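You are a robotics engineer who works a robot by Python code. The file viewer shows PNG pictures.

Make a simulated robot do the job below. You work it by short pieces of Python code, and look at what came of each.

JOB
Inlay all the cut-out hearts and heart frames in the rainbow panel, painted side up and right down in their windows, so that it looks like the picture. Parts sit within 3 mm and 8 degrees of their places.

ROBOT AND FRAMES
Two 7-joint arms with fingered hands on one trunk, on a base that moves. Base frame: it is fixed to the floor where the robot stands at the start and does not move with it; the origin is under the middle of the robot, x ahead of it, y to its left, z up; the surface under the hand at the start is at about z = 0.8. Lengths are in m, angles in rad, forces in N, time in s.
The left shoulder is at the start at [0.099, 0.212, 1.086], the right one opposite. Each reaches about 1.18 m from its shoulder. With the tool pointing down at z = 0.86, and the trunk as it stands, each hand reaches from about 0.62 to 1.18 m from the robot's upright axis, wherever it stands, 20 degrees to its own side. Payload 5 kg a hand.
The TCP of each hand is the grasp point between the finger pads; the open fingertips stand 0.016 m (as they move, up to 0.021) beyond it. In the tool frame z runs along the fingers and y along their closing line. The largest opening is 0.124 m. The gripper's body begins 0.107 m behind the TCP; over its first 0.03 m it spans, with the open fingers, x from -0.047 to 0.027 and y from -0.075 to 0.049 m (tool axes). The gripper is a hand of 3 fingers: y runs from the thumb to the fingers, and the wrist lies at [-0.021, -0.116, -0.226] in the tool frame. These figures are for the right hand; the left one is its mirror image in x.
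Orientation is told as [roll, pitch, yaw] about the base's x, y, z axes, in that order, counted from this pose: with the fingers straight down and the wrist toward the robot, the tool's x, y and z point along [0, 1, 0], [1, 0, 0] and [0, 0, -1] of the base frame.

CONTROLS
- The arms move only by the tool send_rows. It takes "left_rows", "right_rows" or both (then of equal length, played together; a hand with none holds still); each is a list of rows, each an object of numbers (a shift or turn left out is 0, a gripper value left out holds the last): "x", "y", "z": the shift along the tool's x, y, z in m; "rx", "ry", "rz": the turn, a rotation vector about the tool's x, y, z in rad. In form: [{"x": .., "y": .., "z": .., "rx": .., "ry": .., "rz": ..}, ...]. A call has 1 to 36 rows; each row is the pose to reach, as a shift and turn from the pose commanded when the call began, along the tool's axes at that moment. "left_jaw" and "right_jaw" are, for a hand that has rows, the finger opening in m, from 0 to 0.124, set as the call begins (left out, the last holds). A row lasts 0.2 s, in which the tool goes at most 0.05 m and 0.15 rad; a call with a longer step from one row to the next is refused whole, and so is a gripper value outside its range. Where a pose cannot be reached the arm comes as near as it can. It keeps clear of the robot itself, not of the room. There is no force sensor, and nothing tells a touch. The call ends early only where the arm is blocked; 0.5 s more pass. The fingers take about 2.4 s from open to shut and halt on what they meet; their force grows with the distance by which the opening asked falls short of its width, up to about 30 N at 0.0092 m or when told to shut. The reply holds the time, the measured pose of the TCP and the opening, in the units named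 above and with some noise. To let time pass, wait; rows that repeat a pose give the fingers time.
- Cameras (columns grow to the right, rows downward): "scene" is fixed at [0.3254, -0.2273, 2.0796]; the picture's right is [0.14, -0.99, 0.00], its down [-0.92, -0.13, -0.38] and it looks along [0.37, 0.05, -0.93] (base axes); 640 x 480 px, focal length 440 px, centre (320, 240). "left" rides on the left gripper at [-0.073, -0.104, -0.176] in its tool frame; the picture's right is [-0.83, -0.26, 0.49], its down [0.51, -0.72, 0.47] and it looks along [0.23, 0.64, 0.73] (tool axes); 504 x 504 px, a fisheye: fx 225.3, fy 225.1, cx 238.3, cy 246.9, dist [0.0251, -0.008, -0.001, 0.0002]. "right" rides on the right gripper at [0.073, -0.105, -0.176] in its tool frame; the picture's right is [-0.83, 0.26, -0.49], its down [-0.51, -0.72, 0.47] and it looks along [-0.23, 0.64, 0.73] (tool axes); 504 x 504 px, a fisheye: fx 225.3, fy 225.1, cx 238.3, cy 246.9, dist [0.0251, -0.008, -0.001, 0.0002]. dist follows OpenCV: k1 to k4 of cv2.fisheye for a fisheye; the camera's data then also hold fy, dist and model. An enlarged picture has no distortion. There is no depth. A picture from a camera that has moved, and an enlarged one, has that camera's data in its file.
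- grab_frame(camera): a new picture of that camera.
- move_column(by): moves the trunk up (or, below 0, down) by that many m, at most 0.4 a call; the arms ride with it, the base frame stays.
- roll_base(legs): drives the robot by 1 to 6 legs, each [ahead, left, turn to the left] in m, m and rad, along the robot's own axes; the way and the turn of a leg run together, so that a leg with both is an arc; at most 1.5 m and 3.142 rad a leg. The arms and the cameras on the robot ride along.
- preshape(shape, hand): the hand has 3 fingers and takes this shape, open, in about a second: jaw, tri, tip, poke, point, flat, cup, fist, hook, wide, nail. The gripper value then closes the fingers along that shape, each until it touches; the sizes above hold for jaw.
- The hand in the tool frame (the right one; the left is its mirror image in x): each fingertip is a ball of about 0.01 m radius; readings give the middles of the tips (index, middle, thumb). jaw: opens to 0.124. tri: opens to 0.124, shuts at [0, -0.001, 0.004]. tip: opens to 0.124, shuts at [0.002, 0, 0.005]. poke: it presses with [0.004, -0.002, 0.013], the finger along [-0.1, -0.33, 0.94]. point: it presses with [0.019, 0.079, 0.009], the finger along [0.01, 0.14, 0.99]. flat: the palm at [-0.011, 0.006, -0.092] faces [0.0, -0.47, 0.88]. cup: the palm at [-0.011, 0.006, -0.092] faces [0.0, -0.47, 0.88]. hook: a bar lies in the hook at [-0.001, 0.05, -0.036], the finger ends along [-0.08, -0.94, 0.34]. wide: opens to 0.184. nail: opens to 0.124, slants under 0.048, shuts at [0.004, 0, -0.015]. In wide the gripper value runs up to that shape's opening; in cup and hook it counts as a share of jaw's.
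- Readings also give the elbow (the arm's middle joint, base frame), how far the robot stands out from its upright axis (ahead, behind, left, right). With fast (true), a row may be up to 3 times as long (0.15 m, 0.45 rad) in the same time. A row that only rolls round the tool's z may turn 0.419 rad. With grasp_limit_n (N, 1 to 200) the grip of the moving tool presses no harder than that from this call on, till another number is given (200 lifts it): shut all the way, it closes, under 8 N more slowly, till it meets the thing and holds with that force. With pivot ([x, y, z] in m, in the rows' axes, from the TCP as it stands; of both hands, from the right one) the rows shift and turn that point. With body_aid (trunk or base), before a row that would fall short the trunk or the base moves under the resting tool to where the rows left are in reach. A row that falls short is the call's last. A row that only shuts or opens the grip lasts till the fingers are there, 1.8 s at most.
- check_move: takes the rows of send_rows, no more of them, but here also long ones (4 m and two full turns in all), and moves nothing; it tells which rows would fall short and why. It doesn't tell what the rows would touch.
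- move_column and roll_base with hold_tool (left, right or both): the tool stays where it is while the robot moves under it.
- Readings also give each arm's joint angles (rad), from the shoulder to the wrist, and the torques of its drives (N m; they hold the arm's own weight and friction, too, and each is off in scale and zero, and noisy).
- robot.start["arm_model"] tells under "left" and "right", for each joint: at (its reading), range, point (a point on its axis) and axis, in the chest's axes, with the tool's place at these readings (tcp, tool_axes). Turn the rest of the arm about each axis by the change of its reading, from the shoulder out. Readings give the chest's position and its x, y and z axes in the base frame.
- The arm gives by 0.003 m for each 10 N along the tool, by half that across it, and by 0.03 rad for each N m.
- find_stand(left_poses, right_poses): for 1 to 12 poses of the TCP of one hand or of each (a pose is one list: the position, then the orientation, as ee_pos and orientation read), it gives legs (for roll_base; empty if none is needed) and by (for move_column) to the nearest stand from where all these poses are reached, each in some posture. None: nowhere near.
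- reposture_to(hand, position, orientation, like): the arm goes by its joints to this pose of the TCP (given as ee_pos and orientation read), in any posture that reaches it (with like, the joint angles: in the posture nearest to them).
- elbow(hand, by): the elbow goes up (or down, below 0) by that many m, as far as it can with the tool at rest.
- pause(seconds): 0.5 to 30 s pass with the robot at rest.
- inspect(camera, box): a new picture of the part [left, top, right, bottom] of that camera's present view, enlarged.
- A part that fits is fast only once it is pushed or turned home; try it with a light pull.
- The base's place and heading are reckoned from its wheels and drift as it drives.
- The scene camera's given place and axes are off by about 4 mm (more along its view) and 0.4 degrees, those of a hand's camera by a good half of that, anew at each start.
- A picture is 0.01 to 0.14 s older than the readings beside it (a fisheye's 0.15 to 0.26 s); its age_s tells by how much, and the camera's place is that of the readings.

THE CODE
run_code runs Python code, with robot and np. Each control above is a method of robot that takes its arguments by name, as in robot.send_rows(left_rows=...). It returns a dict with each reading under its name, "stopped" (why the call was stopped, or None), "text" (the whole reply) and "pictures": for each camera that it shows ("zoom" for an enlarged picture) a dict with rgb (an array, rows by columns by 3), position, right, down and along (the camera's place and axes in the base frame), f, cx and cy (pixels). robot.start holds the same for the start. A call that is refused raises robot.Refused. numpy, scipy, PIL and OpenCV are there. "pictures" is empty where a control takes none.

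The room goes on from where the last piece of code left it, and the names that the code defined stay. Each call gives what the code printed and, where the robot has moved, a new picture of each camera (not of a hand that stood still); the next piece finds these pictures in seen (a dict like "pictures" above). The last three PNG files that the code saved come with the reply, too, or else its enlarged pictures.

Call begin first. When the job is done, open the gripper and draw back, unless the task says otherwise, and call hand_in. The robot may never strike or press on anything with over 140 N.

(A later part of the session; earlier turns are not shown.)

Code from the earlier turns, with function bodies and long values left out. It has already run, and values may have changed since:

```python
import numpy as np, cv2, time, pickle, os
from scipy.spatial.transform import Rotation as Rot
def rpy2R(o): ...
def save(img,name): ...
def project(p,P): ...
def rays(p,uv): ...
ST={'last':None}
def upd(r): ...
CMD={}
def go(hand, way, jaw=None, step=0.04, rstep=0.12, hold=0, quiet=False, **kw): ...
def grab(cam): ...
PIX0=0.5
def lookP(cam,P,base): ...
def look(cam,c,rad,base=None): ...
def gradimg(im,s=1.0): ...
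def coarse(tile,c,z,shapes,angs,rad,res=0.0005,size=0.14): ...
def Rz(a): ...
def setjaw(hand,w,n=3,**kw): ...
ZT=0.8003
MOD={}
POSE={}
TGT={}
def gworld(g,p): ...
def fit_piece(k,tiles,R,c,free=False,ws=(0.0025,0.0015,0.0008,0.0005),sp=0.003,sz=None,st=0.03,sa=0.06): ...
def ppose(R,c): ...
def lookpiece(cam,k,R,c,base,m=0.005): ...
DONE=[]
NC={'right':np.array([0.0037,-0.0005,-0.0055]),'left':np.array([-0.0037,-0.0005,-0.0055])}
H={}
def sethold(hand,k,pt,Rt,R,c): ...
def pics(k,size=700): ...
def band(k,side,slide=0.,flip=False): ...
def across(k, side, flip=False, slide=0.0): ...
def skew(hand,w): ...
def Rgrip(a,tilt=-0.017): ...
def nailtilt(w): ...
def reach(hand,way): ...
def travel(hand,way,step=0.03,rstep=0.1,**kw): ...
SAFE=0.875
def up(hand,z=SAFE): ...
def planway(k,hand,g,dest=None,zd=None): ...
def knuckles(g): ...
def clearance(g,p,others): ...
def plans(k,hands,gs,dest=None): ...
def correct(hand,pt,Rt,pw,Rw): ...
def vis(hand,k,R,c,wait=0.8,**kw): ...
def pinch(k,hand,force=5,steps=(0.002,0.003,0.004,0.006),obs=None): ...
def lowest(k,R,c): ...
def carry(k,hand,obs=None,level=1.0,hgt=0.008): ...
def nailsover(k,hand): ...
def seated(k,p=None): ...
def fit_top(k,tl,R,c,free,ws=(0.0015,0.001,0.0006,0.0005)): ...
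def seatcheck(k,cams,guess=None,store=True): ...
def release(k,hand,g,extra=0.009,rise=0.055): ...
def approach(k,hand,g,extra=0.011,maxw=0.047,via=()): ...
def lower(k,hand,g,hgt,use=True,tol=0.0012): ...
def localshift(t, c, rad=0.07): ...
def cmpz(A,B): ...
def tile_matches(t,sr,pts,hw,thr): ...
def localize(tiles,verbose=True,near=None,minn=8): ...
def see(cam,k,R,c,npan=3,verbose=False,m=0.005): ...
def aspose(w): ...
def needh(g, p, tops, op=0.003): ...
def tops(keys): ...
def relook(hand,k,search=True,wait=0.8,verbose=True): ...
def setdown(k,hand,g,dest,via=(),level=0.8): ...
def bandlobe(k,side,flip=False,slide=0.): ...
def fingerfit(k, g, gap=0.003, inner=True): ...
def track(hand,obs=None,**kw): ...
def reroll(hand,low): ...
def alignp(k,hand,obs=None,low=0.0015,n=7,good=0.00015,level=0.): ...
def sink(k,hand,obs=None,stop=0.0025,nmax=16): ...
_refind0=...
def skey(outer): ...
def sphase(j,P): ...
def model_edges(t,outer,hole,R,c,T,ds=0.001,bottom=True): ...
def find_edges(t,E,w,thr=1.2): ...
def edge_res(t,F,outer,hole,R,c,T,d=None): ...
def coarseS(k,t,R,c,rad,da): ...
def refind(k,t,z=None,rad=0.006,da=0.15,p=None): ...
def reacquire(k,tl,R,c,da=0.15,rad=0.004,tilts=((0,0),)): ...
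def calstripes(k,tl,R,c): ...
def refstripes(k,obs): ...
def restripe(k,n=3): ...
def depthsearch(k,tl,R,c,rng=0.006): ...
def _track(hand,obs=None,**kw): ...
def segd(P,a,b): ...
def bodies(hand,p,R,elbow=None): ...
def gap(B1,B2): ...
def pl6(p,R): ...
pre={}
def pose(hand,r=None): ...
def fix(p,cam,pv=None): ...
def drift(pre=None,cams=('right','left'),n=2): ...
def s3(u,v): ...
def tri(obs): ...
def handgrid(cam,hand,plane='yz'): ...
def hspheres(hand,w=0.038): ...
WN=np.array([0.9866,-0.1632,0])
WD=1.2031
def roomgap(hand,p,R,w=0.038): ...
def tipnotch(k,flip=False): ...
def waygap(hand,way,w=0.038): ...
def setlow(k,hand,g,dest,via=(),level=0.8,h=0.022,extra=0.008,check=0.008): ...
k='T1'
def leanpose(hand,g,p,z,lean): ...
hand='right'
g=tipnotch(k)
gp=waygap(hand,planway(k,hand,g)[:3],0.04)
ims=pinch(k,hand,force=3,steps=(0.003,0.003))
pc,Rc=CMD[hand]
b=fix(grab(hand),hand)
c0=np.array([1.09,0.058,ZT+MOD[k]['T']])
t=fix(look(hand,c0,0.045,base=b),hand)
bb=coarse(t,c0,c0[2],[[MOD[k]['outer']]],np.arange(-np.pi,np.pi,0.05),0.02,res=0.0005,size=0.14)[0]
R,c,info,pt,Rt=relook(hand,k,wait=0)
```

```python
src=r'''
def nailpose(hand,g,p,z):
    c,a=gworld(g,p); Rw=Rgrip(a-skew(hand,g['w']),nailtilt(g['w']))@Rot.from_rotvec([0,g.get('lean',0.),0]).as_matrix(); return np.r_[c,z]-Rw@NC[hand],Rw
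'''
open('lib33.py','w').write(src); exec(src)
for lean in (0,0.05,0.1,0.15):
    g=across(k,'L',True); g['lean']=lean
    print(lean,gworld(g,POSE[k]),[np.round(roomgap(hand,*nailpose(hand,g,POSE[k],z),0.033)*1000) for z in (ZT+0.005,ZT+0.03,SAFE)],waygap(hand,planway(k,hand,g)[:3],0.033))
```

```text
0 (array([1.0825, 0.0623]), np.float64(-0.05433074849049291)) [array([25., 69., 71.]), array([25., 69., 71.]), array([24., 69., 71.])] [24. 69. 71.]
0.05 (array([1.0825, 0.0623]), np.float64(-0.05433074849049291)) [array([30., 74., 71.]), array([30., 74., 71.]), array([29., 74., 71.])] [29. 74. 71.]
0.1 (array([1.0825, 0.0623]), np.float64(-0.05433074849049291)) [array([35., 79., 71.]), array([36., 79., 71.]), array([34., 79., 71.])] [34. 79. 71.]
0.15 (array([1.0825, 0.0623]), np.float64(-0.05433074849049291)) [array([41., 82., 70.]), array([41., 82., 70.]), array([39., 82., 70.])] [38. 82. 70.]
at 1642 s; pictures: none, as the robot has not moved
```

```python
g=across(k,'L',True); ST['goodinl']={}
info=approach(k,hand,g,extra=0.007)
lower(k,hand,g,0.0055,tol=0.0009)
a0=pics(k,600)
ims=pinch(k,hand,force=4,steps=(0.003,0.004,0.006))
save(np.hstack(a0+ims),'a.png')
```

```text
height fix -1.75
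  seen T1 [ 1.0819  0.0716 -2.119 ] moved [ -5.1533   6.2738 -10.5165] inl 0.17 med 0.47 loc None
  at 17.9 nails off [ 0.1236  0.5802 -0.3687] part moved [-2.9341 -0.1827  8.9161] inl 0.17 grip 0.0321
  at 5.5 nails off [ 1.0346 -1.9284  1.2826] part moved [-1.2179 -2.4539 11.9678] inl 0.19 grip 0.0321
  at 5.5 nails off [ 0.6273  1.5223 -0.6868] part moved [-3.7842  1.3942 18.7985] inl 0.07 grip 0.0321
  at 5.5 nails off [-1.1669 -0.9715 -0.4382] part moved [-2.0726 -1.1965 67.3254] inl 0.19 grip 0.0321
  height fix -1.75
  seen T1 [ 1.0746  0.0745 -2.1901] moved [ -7.3002   2.8989 -71.0551] inl 0.16 med 0.67 loc None
  grip 0.0165 [[0.0053, 0.0171, -0.0139], [-0.012, -0.0042, -0.0657], [0.0035, -0.0232, -0.016]]
  reacquired: inl 0.23 -> 0.27
  lift: nails 11.7 bottom 8.7..9.3 tilt(tool x,y) [0.017 0.019] in hand [ 10.6  -2.2 -13.7] inl 0.27 grip 0.0166
  reacquired: inl 0.28 -> 0.31
  lift: nails 14.6 bottom 12.9..13.4 tilt(tool x,y) [-0.009  0.018] in hand [ 11.1  -3.1 -15. ] inl 0.31 grip 0.0166
  lift: nails 20.7 bottom 19.9..20.4 tilt(tool x,y) [-0.012  0.025] in hand [ 11.3  -3.8 -15.9] inl 0.30 grip 0.0166
at 1657 s; pictures: scene, right, a.png
```

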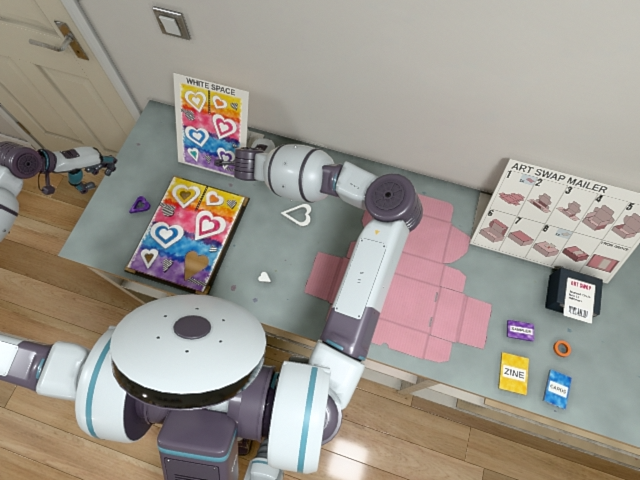

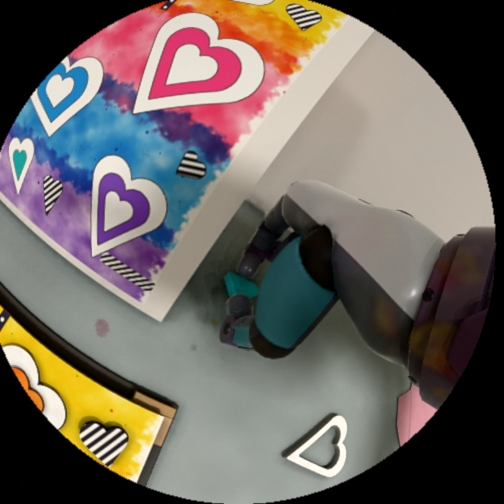

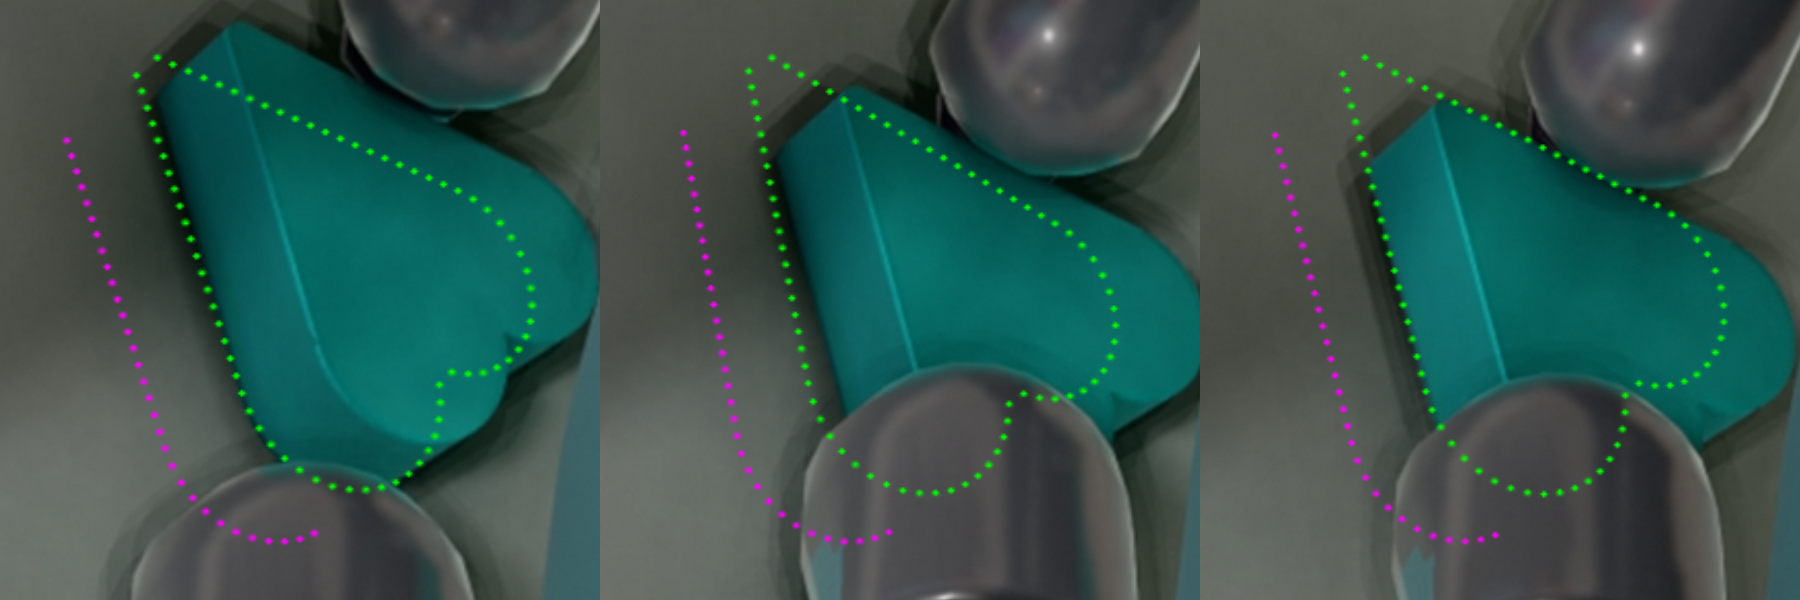

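```python
src=r'''
def coarseG(k,t,R,c,rad,da,top=3):
    gx,gy=gradimg(t['rgb'],2.0); Hh,W=gx.shape[:2]; best=[]; st=0.0004
    n=int(rad/st); sh=np.stack(np.meshgrid(np.arange(-n,n+1),np.arange(-n,n+1)),-1).reshape(-1,2)*st
    du=project(t,c+np.c_[sh,0*sh[:,0]])-project(t,c)
    for a in np.arange(-da,da+1e-6,0.025):
        E=model_edges(t,MOD[k]['outer'],MOD[k]['hole'],Rz(a)@R,c,MOD[k]['T']); E=E[::max(1,len(E)//150)]
        U=np.round(E[None,:,:2]+du[:,None]-PIX0).astype(int); U[...,0]=np.clip(U[...,0],0,W-1); U[...,1]=np.clip(U[...,1],0,Hh-1)
        X,Y=gx[U[...,1],U[...,0]],gy[U[...,1],U[...,0]]
        g=np.linalg.norm(X*E[:,2,None]+Y*E[:,3,None],axis=2); gt=np.linalg.norm(-X*E[:,3,None]+Y*E[:,2,None],axis=2)
        s=np.clip(g-1.5*gt,0,2.5).mean(1); j=np.argmax(s); best.append((s[j],a,j))
    s,a,j=max(best); return Rz(a)@R,c+np.r_[sh[j],0]
_refind1=globals().get('_refind1') or refind
def refind(k,t,z=None,rad=0.006,da=0.15,p=None):
    if k[0]=='S': return _refind1(k,t,z,rad,da,p)
    p=POSE[k] if p is None else p; return coarseG(k,t,Rz(p[2]),np.r_[p[:2],z or ZT+MOD[k]['T']],rad,da)
_approach1=globals().get('_approach1') or approach
def approach(k,hand,g,**kw):
    info=_approach1(k,hand,g,**kw)
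    if info['inl']<0.35: save(np.hstack(pics(k,700)),'a.png'); raise RuntimeError('fit unsure')
    return info
'''
open('lib34.py','w').write(src); exec(src)
t,(pt,Rt)=vis(hand,k,*ST['fit'][:2],wait=0,m=0.014)
best=None
for zz in (0.008,0.011,0.014):
    c0=np.r_[ST['fit'][1][:2]+[0.006,-0.006],ZT+zz+MOD[k]['T']]
    R,c=coarseG(k,t,Rz(-2.12),c0,0.01,0.25); r_=fit_piece(k,[t],R,c,free=True,st=0.08,sz=0.002,ws=(0.0015,0.001,0.0006,0.0005)); print(zz,ppose(*r_[:2]),r_[1][2]-ZT,r_[2]['inl'],r_[2]['med'])
    if best is None or r_[2]['inl']>best[2]['inl']: best=r_
R,c,info=best; sethold(hand,k,pt,Rt,R,c); ST['fit']=best; ST['tl']=[t]; ST['pt']=(pt,Rt); ST['goodinl']={}
print((Rt.T@R[:,2])[:2],H[hand]['c']*1000,(np.array(lowest(k,R,c))-ZT)*1000, ((pt+Rt@NC[hand])[2]-ZT)*1000,pose(hand)[0]-pt)
save(np.hstack(pics(k,700)),'a.png')
```

```text
0.008 [ 1.0791  0.0654 -2.109 ] 0.02273899417403935 0.6509433962264151 0.1133000008886288
0.011 [ 1.079   0.0655 -2.1078] 0.022864112122683022 0.6415094339622641 0.10364276752742789
0.014 [ 1.0789  0.0656 -2.1065] 0.023000630468403505 0.6415094339622641 0.11293347969711033
[-0.0022  0.023 ] [ 1.012   2.4857 -7.4902] [11.6683 11.9639] 20.65761632265406 [0.0001 0.0008 0.0016]
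at 1657 s; pictures: a.png
```

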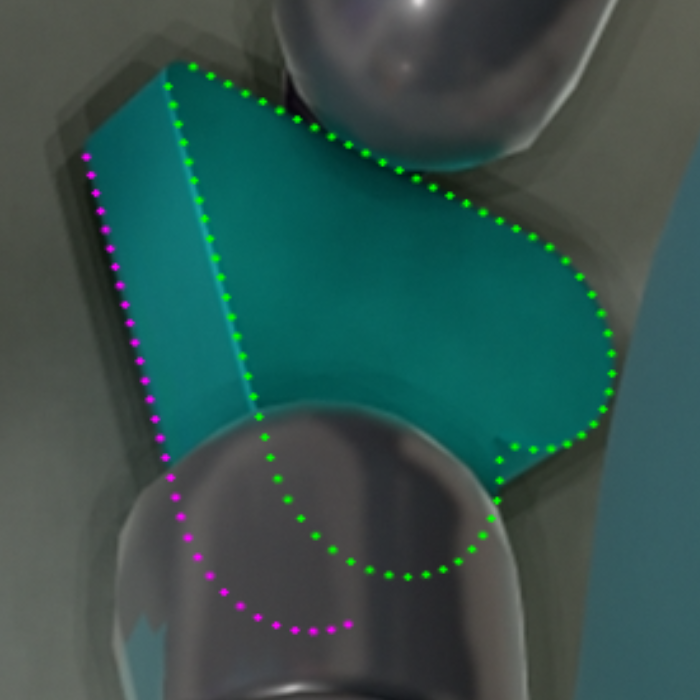

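```python
dest=np.array([0.85,0.02,-1.45]); pc,Rc=CMD[hand]
info=setlow(k,hand,g,dest,via=[(pc+[-0.04,-0.04,0.015],Rc)],level=0.8,h=0.022)
save(np.hstack(pics(k,700)),'a.png')
travel('right',[up('right',0.90),(np.array([0.92,-0.04,0.92]),rpy2R([0,0,0.5]))])
```

```text
gaps [20. 65. 80.]
  over spot: bottom 8.0..9.1 nails 17.5 inl 0.68
  seen T1 [ 0.8496  0.02   -1.4766] moved [ -0.6617   0.197  -18.9571] inl 0.54 med 0.20 loc (143, array([ 1.2, -0.2, -0.4]))
at 1670 s; pictures: scene, right, a.png
```

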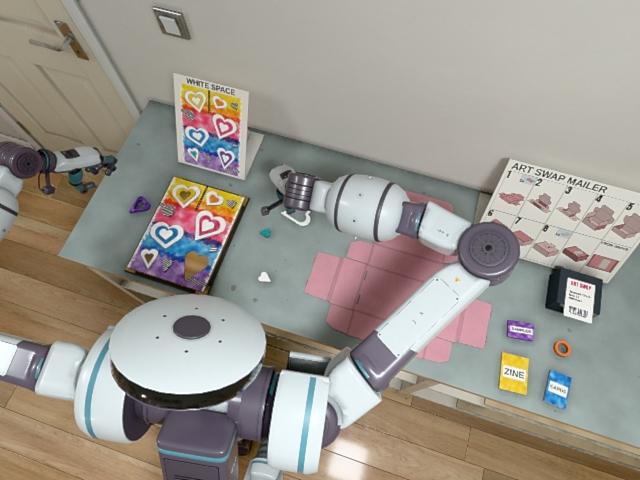

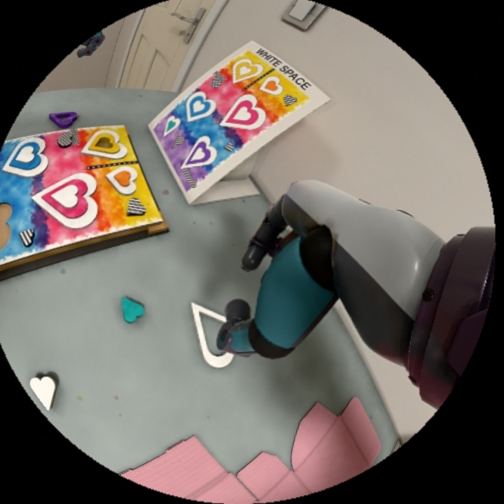

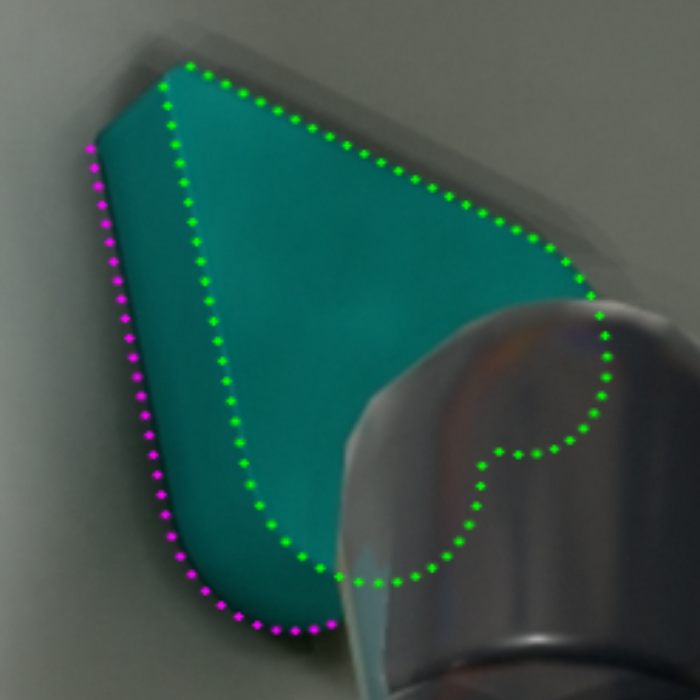

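```python
k='Y2';hand='left'; ST['goodinl']={}
way=[(np.array([1.0,0.50,0.87]),rpy2R([0,0,-0.6])),(np.array([1.12,0.46,0.86]),rpy2R([0,0,-0.6]))]
gp=waygap(hand,way); print(gp); assert gp.min()>20
travel(hand,way,jaw=0.039); 
R,c,info,pt,Rt=relook(hand,k,wait=1.2); POSE[k]=ppose(R,c); a0=pics(k,600)
b=fix(grab(hand),hand); tw=fix(look(hand,np.array([1.27,0.40,ZT+0.01]),0.06,base=b),hand); im=tw['rgb'].copy()
for y in np.arange(0.3,0.5,0.01):
    for z in (ZT,): cv2.circle(im,tuple(np.round(project(tw,np.array([(WD+0.1632*y)/0.9866,y,z]))).astype(int)),1,(0,255,0),-1)
save(np.hstack(a0+[cv2.resize(im,(600,600))]),'a.png')
for nm,g in (('R',across(k,'R')),('Lf',across(k,'L',True)),('Wf',across(k,'W',True))):
  for lean in (-0.3,-0.2,-0.1,0,0.1,0.2,0.3):
    g['lean']=lean; p_,R_=nailpose(hand,g,POSE[k],ZT+0.007); S=hspheres(hand,0.038); P=S[:,:3]@R_.T+p_; d=WD-P@WN-S[:,3]; i=np.argmin(d)
    gp=np.min([roomgap(hand,*nailpose(hand,g,POSE[k],z),0.038) for z in (ZT+0.007,ZT+0.035)],0)
    print(nm,lean,np.round(gp*1000),np.round(S[i,:3]*1000),reach(hand,[nailpose(hand,g,POSE[k],z) for z in (ZT+0.035,ZT)])[1][:100] if gp.min()>0.005 else '')
```

```text
[ 60. 103. 107.]
  height fix -1.25
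  seen Y2 [ 1.214   0.3914 -1.6455] moved [-0.8931 -0.8673 -2.8705] inl 0.72 med 0.29 loc None
R -0.3 [78. 58. -6.] [  20.   33. -104.] 
R -0.2 [66. 54. -1.] [  20.   33. -104.] 
R -0.1 [54. 51.  2.] [-11.  66. -42.] 
R 0 [43. 47.  4.] [-11.  66. -42.] 
R 0.1 [32. 44.  6.] [-11.  66. -42.] every row is in reach
R 0.2 [21. 39.  8.] [-11.  66. -42.] every row is in reach
R 0.3 [11. 31. 10.] [-11.  66. -42.] every row is in reach
Lf -0.3 [ 7. 13. 25.] [-11.  66. -42.] every row is in reach
Lf -0.2 [-3.  3. 22.] [-11.  66. -42.] 
Lf -0.1 [-18.  -5.  19.] [-11.  66. -42.] 
Lf 0 [-22.  -9.  17.] [-11.  66. -42.] 
Lf 0.1 [-33. -16.  14.] [-11.  66. -42.] 
Lf 0.2 [-37. -27.  11.] [-11.  66. -42.] 
Lf 0.3 [-43. -42.   6.] [-15.  42. -97.] 
Wf -0.3 [49. 78. -6.] [-11.  66. -42.] 
Wf -0.2 [40. 65. -7.] [-11.  66. -42.] 
Wf -0.1 [26. 53. -7.] [-11.  66. -42.] 
Wf 0 [12. 43. -8.] [-11.  66. -42.] 
Wf 0.1 [-2. 35. -8.] [-11.  66. -42.] 
Wf 0.2 [-15.  26.  -9.] [-11.  66. -42.] 
Wf 0.3 [-18.  16.  -9.] [-11.  66. -42.]
at 1674 s; pictures: scene, left, a.png
```

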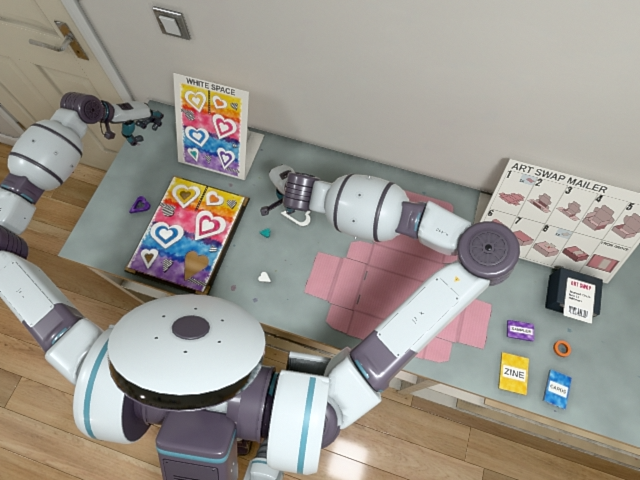

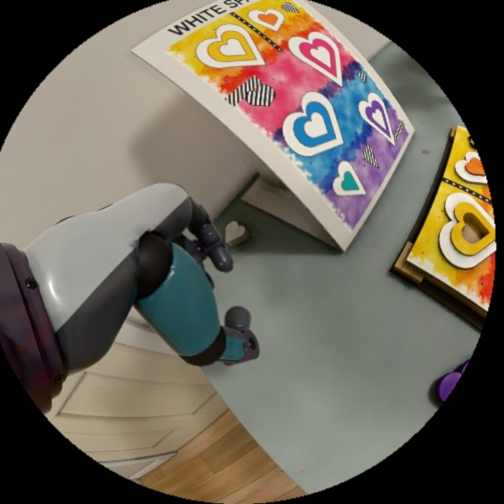

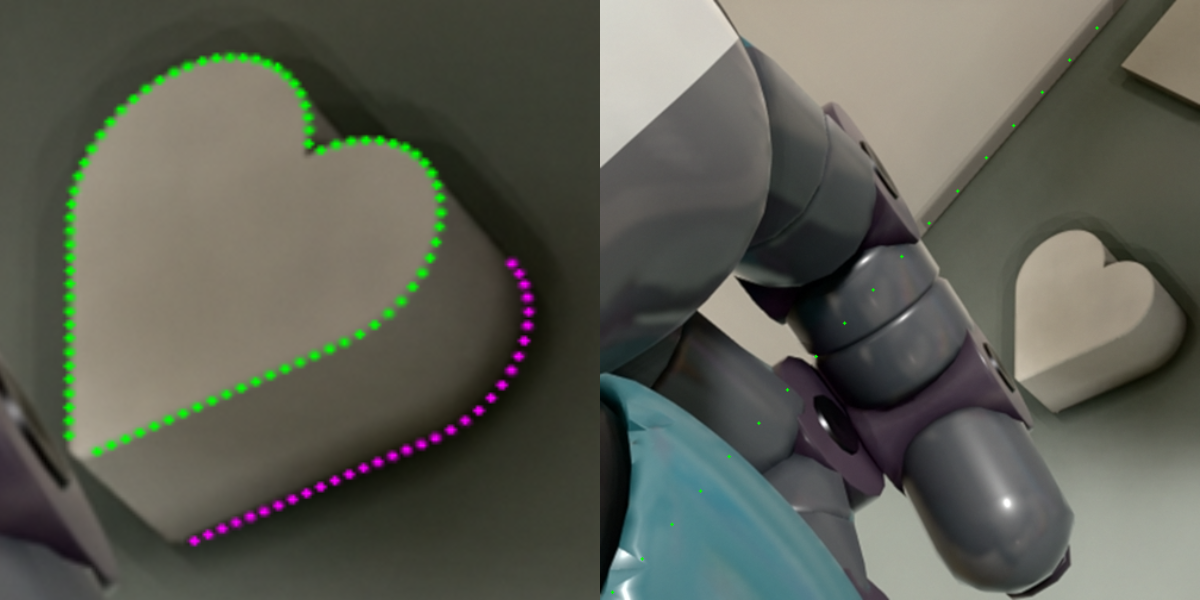

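```python
travel('right',[(np.array([0.92,-0.04,0.92]),Rot.from_rotvec([0.25,-0.25,0]).as_matrix()@rpy2R([0,0,0.5]))]); upd(robot.pause(seconds=1.0))
bs=fix(grab('scene'),'scene'); d=rays(bs,np.array([171.,24])); cw=bs['position']+d*(WD+0.01-bs['position']@WN)/(d@WN); print(cw)
tt=np.array([0.1632,0.9866,0]); Pw=np.array([cw+tt*a+[0,0,b_] for a in (-0.06,0.06) for b_ in (-0.06,0.06)])
ts=fix(lookP('scene',Pw,bs),'scene'); br=fix(grab('right'),'right'); tr=fix(lookP('right',Pw,br),'right')
print(ts['rgb'].shape,tr['rgb'].shape)
save(np.hstack([cv2.resize(ts['rgb'],None,fx=800/ts['rgb'].shape[0],fy=800/ts['rgb'].shape[0]),cv2.resize(tr['rgb'],None,fx=800/tr['rgb'].shape[0],fy=800/tr['rgb'].shape[0])]),'a.png')
```

```text
[1.2836 0.3267 1.1777]
(480, 640, 3) (504, 504, 3)
at 1676 s; pictures: scene, right, a.png
```

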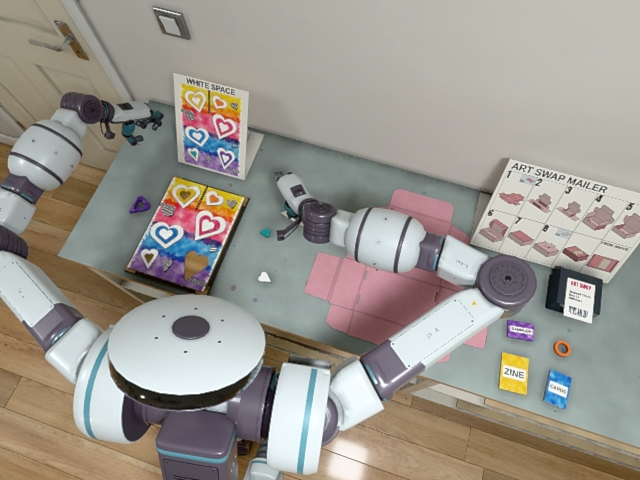

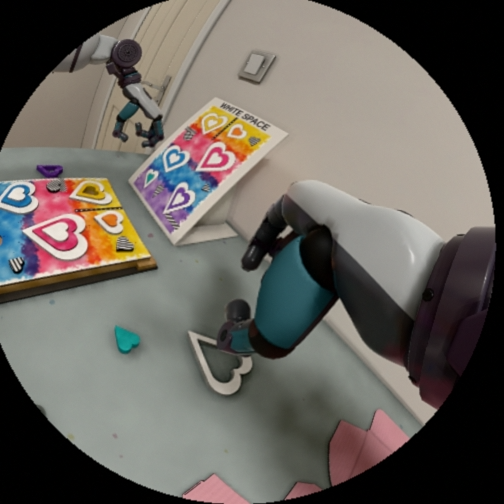

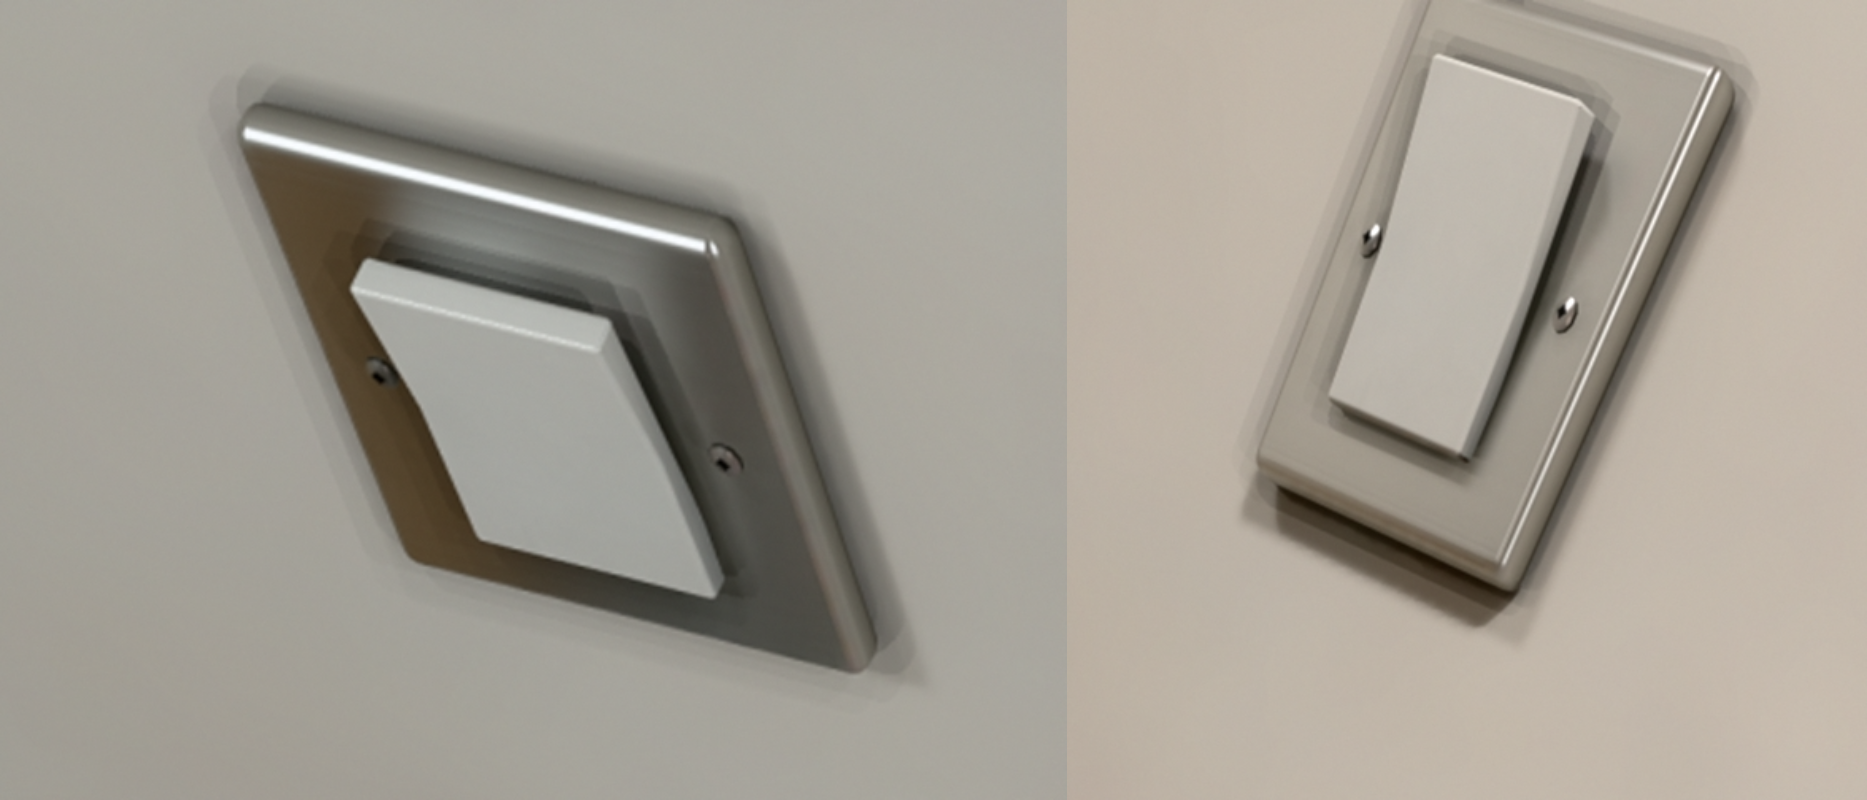

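```python
f1=480/800; f2=504/800
for nm,u1,u2 in [('screw R',(726,459),(1567,314)),('screw L',(380,373),(1372,241)),('back top right',(731,219),(1732,88)),('back bottom right',(877,650),(1513,592))]:
    P_=tri([(ts,np.array(u1)*f1),(tr,(np.array(u2)-[1067,0])*f2)]); print(nm,P_,'behind table edge mm',(P_@WN-WD)*1000,project(ts,P_)/f1,project(tr,P_)/f2+[1067,0])
```

```text
screw R [1.2577 0.2848 1.1941] behind table edge mm -8.77045311213731 [725.1722 459.3583] [1567.6396  314.366 ]
screw L [1.2684 0.346  1.194 ] behind table edge mm -8.167514046621083 [380.1042 372.9464] [1371.9187  240.9555]
back top right [1.2634 0.2736 1.236 ] behind table edge mm -1.2820281771521724 [726.4287 220.8324] [1735.4745   90.1148]
back bottom right [1.2634 0.2731 1.1515] behind table edge mm -1.224088332674178 [875.0182 650.83  ] [1514.5038  592.822 ]
at 1676 s; pictures: none, as the robot has not moved
```

```python
src=r'''
def nailpose(hand,g,p,z):
    c,a=gworld(g,p); Rw=Rgrip(a-skew(hand,g['w'])+g.get('dyaw',0.),nailtilt(g['w']))@Rot.from_rotvec([0,g.get('lean',0.),0]).as_matrix(); return np.r_[c,z]-Rw@NC[hand],Rw
'''
open('lib35.py','w').write(src); exec(src)
travel('right',[(np.array([0.88,-0.10,0.92]),rpy2R([0,0,0.45]))])
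g=across(k,'R'); g['lean']=0.12; g['dyaw']=-0.1; print(g['w'])
p_,R_=nailpose(hand,g,POSE[k],ZT+0.034)
way=[(p_-WN*0.06+[0,0.02,0.01],R_),(p_-WN*0.015,R_)]
print(waygap(hand,way),waygap(hand,way+[(p_,R_),nailpose(hand,g,POSE[k],ZT+0.007)]),reach(hand,way+[(p_,R_),nailpose(hand,g,POSE[k],ZT+0.002)]))
travel(hand,way,step=0.012,rstep=0.06,jaw=0.038)
R,c,info,pt,Rt=relook(hand,k,wait=1.2); print(pt-pose(hand)[0])
save(np.hstack(pics(k,700)),'a.png')
```

```text
0.03206778458416402
[19. 37. 26.] [19. 37. 11.] (True, 'every row is in reach')
  height fix -0.28
  seen Y2 [ 1.2127  0.3902 -1.6452] moved [-1.3092 -1.1725  0.2643] inl 0.61 med 0.23 loc None
[-0.0013 -0.0018 -0.0016]
at 1681 s; pictures: scene, right, left, a.png
```

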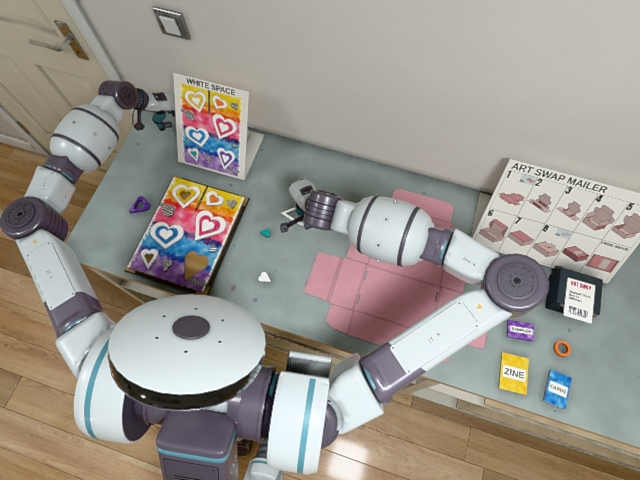

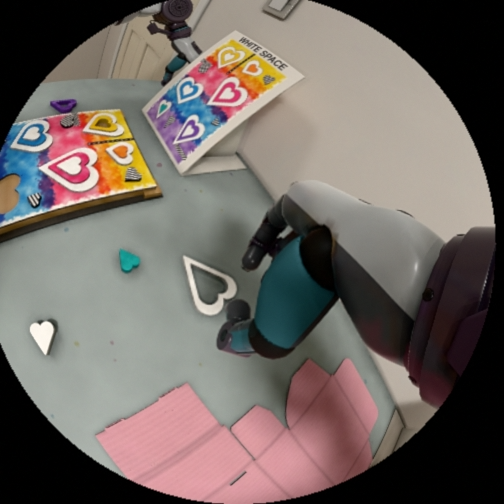

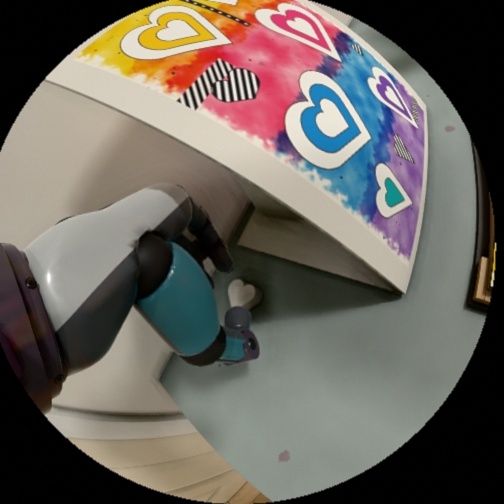

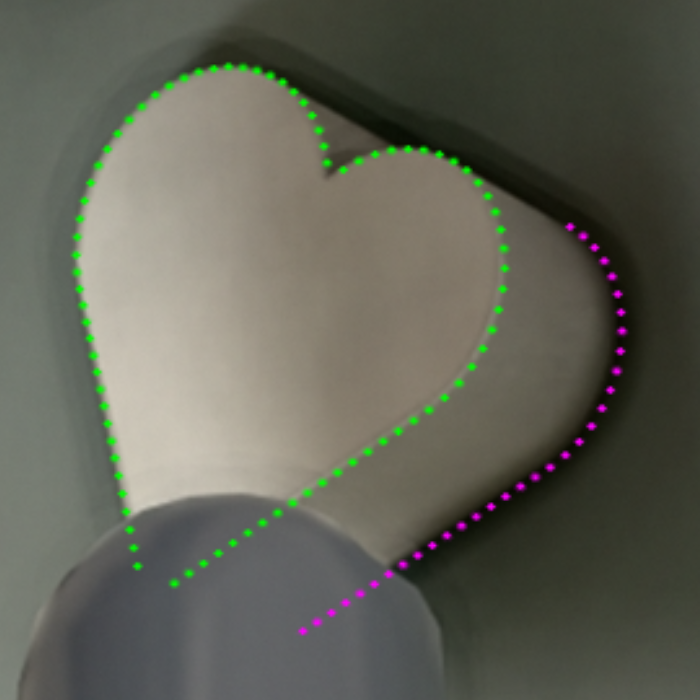

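```python
lower(k,hand,g,0.008,tol=0.0009)
print(np.round(roomgap(hand,*ST['pt'])*1000))
save(np.hstack(pics(k,700)),'a.png')
```

```text
at 20.9 nails off [-0.4709  1.2259 -0.4035] part moved [ 1.7086 -0.1476 -6.1009] inl 0.60 grip 0.0385
  at 20.9 nails off [ 0.3743 -0.6401 -0.3263] part moved [-0.1529  0.2143 -8.1182] inl 0.57 grip 0.0385
  at 8.0 nails off [-0.1565  1.0775  1.1121] part moved [ 1.7629  0.6965 -4.2848] inl 0.66 grip 0.0385
  at 8.0 nails off [ 0.6113 -0.3482 -0.3806] part moved [ 1.2722 -0.114  -3.2267] inl 0.65 grip 0.0385
[38. 36. 10.]
at 1687 s; pictures: scene, left, a.png
```

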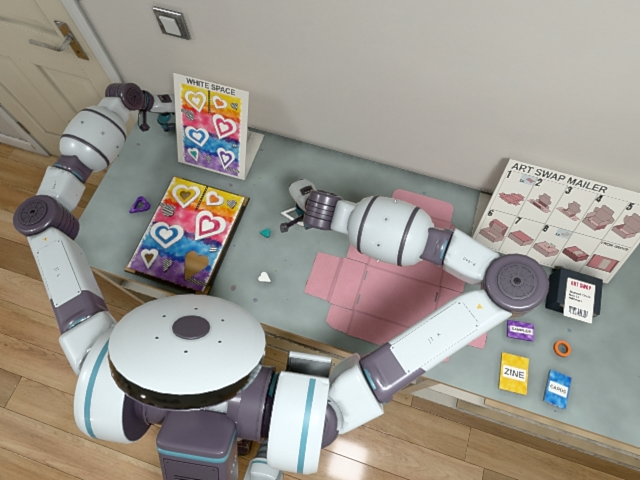

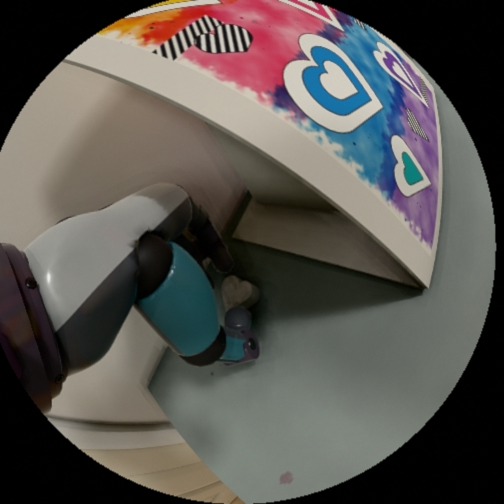

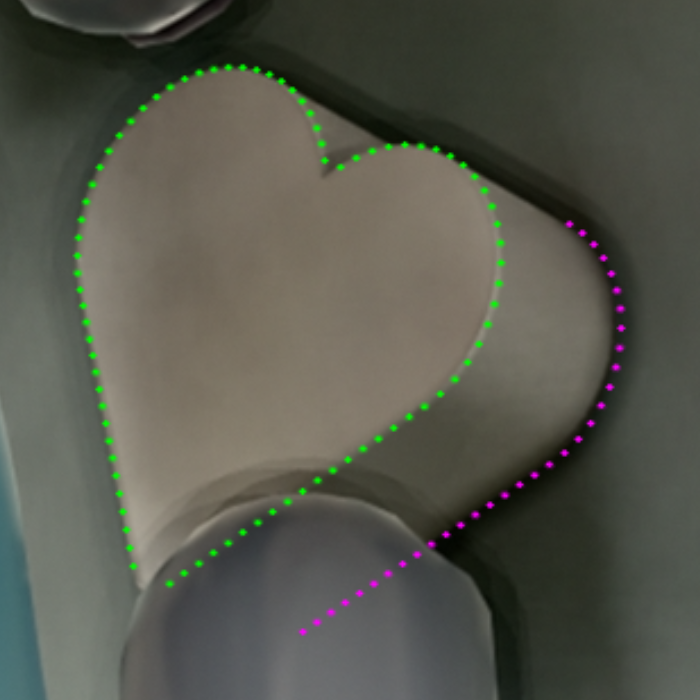

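```python
POSE[k]=ppose(*ST['fit'][:2])+[0,0,-0.08]
ims=pinch(k,hand,force=4,steps=(0.003,0.004,0.005))
save(np.hstack(ims),'a.png')
```

```text
height fix -0.12
  seen Y2 [ 1.2137  0.3904 -1.6603] moved [-0.2424  0.3008 68.1571] inl 0.48 med 0.34 loc None
  grip 0.0266 [[-0.0051, 0.0219, -0.015], [0.0134, -0.0044, -0.0655], [-0.0033, -0.0247, -0.017]]
  reacquired: inl 0.52 -> 0.57
  lift: nails 10.4 bottom -1.4..1.8 tilt(tool x,y) [0.037 0.072] in hand [-3.6 -3.3 -9.2] inl 0.57 grip 0.0259
  lift: nails 15.8 bottom 3.6..7.1 tilt(tool x,y) [0.03  0.076] in hand [-3.6 -3.1 -9. ] inl 0.57 grip 0.0259
  lift: nails 20.2 bottom 8.2..11.5 tilt(tool x,y) [0.031 0.073] in hand [-3.7 -3.3 -9. ] inl 0.57 grip 0.0259
at 1694 s; pictures: scene, left, a.png
```

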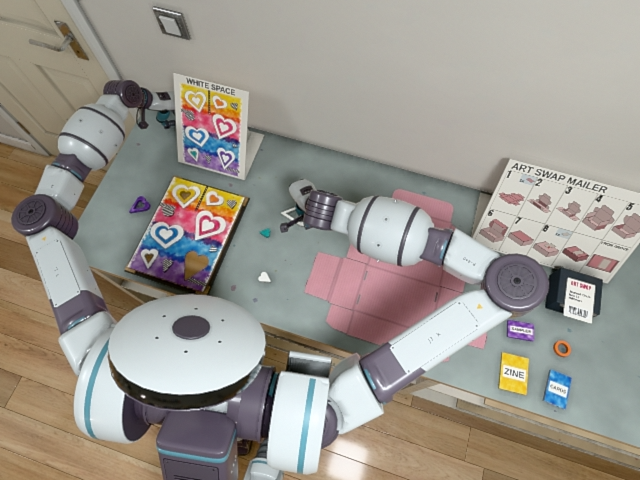

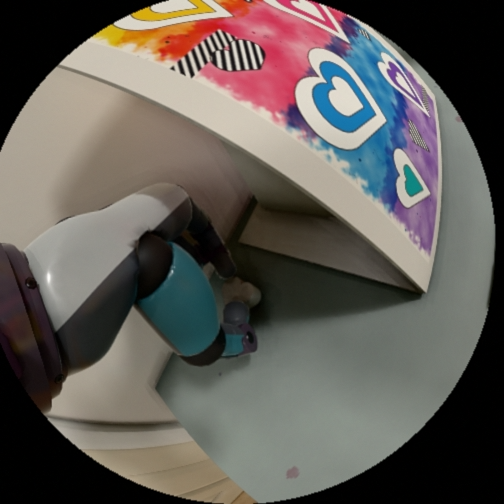

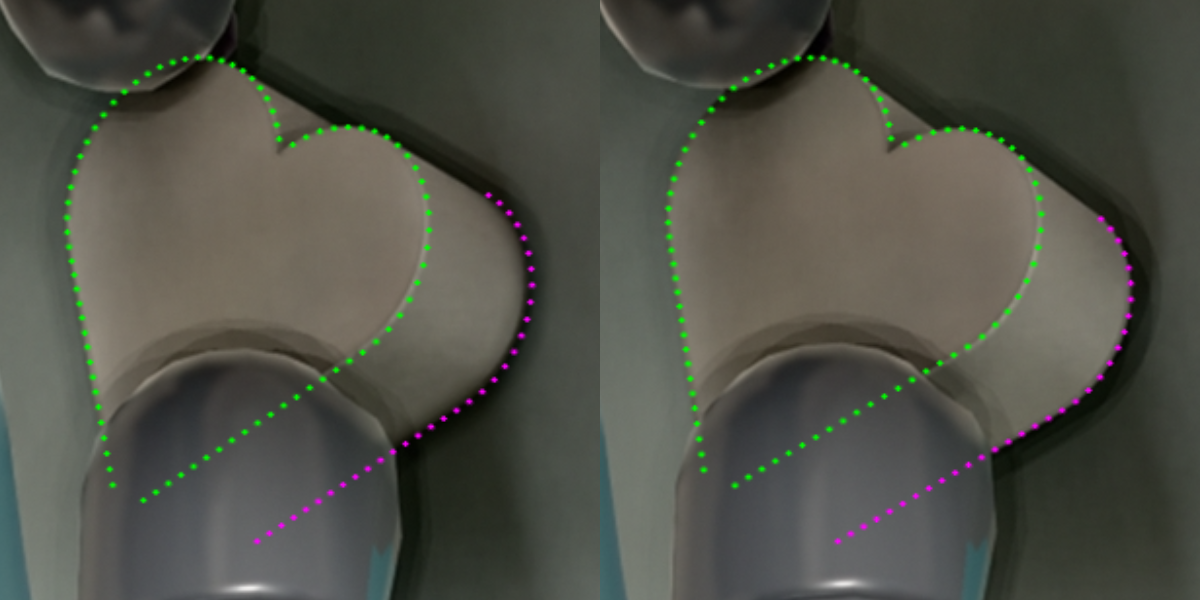

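```python
pc,Rc=CMD[hand]; dest=np.array([0.96,0.53,0.15])
via=[(pc+[-0.03,0.025,0.012],Rc),(pc+[-0.12,0.09,0.012],Rc),(np.r_[1.0,0.52,pc[2]+0.012],Rc)]
info=setlow(k,hand,g,dest,via=via,level=0.7,h=0.02,check=0.008)
save(np.hstack(pics(k,700)),'a.png')
```

```text
gaps [31. 37. 11.]
  over spot: bottom 8.2..10.5 nails 19.6 inl 0.59
  height fix 0.39
  seen Y2 [0.9588 0.5288 0.1284] moved [-0.3594 -0.6086 -9.8721] inl 0.70 med 0.22 loc None
at 1711 s; pictures: scene, left, a.png
```

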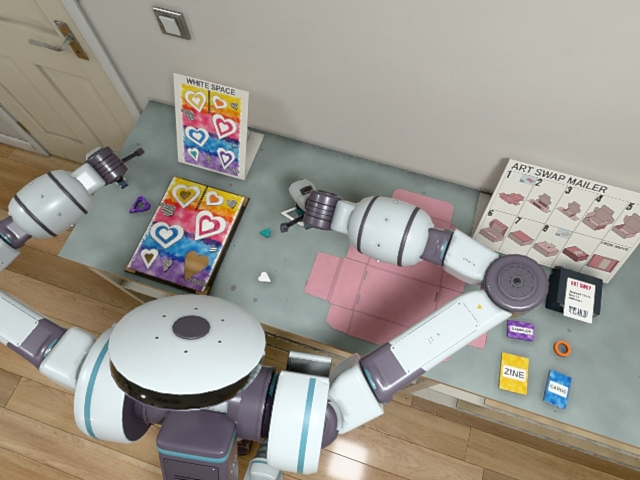

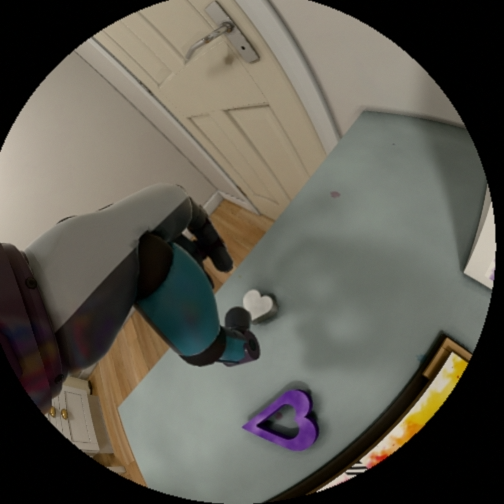

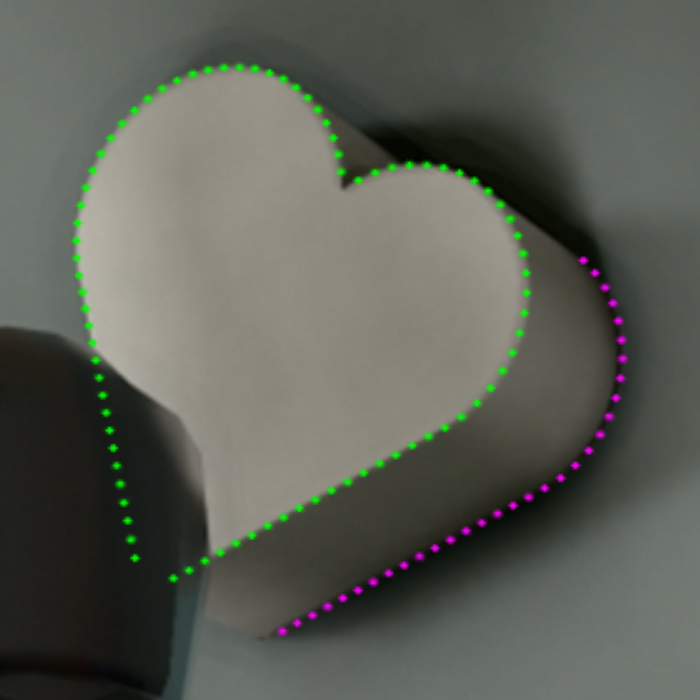

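```python
travel('left',[up('left',0.92),(np.array([0.93,0.52,0.92]),rpy2R([0,0,-0.6]))])
travel('right',[(np.array([0.92,-0.02,0.92]),rpy2R([0,0,0.5]))])
r=upd(robot.roll_base(legs=[[-0.25,0,0]])); print(r['stopped'],r['robot x, y, heading']); CMD.clear()
r=upd(robot.pause(seconds=1.5))
for cam in ('right','left'):
    b=fix(grab(cam),cam)
    for j in ('P0','B0'):
        R,c=seated(j,POSE[j]); t=fix(lookpiece(cam,j,R,c,b,0.025),cam); R2,c2=_refind0(j,t,z=c[2],rad=0.02,da=0.05); print(cam,j,(ppose(R2,c2)-POSE[j])*1000)
drift(pre,n=3)
for j,hs in (('V0',['right']),):
    gs=[band(j,s,flip=f) for s in 'LR' for f in (False,True)]
    plans(j,hs,gs); print([(g_['name'],needh(g_,TGT[j],tops(DONE))) for g_ in gs])
j='Y2'; gs=[across(j,s) for s in 'LR']; plans(j,['left'],gs); print([(g_['name'],needh(g_,TGT[j],tops([d for d in DONE if d[0]!='Y']))) for g_ in gs])
```

```text
None [0.0047, 0.0011, -0.001]
right P0 [-2.4 -0.4  0. ]
right B0 [-2.4 -1.2  0. ]
left P0 [-2.8  0.   0. ]
left B0 [-3.6  0.   0. ]
   right [ 1.6  1.2 -1.7 -0.5 -1.7  0.1] 274
   left [ 3.6 -0.9 -1.  -0.5 -0.7 -0.5] 245
   right [-0.6  1.2 -1.9 -0.5 -1.9  1.2] 276
   left [ 0.7 -1.1 -0.9 -0.4 -0.7  0.4] 247
   right [-0.8  1.  -1.8 -0.5 -1.9  1.1] 277
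   left [ 0.7 -1.1 -0.9 -0.5 -0.6  0.4] 246
  drift at the panel mm [-0.4618  1.2561 -0.    ] turn mrad -0.9400952641310417
V0 right bandL w 7  yaw -2.59 -> -1.35 pick 107 T1 place 1 S4 right hand would fall short: row 5, 6, 7, 8 (row 5: joint 7 at its end (1 is at the shoulder); short by 0.037 m and 2.88 rad; anot
V0 right bandLf w 7  yaw 0.55 -> 1.79 pick 107 T1 place 3 S4 right hand would fall short: row 5, 6 (row 5: joint 7 at its end (1 is at the shoulder); short by 0.259 m and 0.838 rad; another p
V0 right bandR w 8  yaw -0.46 -> 0.78 pick 55 T1 place 54 S3 OK
V0 right bandRf w 8  yaw 2.68 -> -2.36 pick 56 T1 place 54 S3 right hand would fall short: row 2, 3, 4, 5, 6, 7 (row 2: joint 7 at its end (1 is at the shoulder); short by 0.062 m and 0.541 ra
[('bandL', (0.0, None)), ('bandLf', (0.0, None)), ('bandR', (0.0, None)), ('bandRf', (0.0, None))]
Y2 left acrossL w 31 cog -4 tip 11 yaw -0.68 -> -0.71 pick 88 V1 place 15 S2 OK
Y2 left acrossR w 32 cog 2 tip 12 yaw 0.99 -> 0.95 pick 40 V1 place 31 P0 OK
[('acrossL', (0.0, None)), ('acrossR', (0.0, None))]
at 1720 s; pictures: scene, right, left, 4893_zoom.png, 4894_zoom.png, 4895_zoom.png
```

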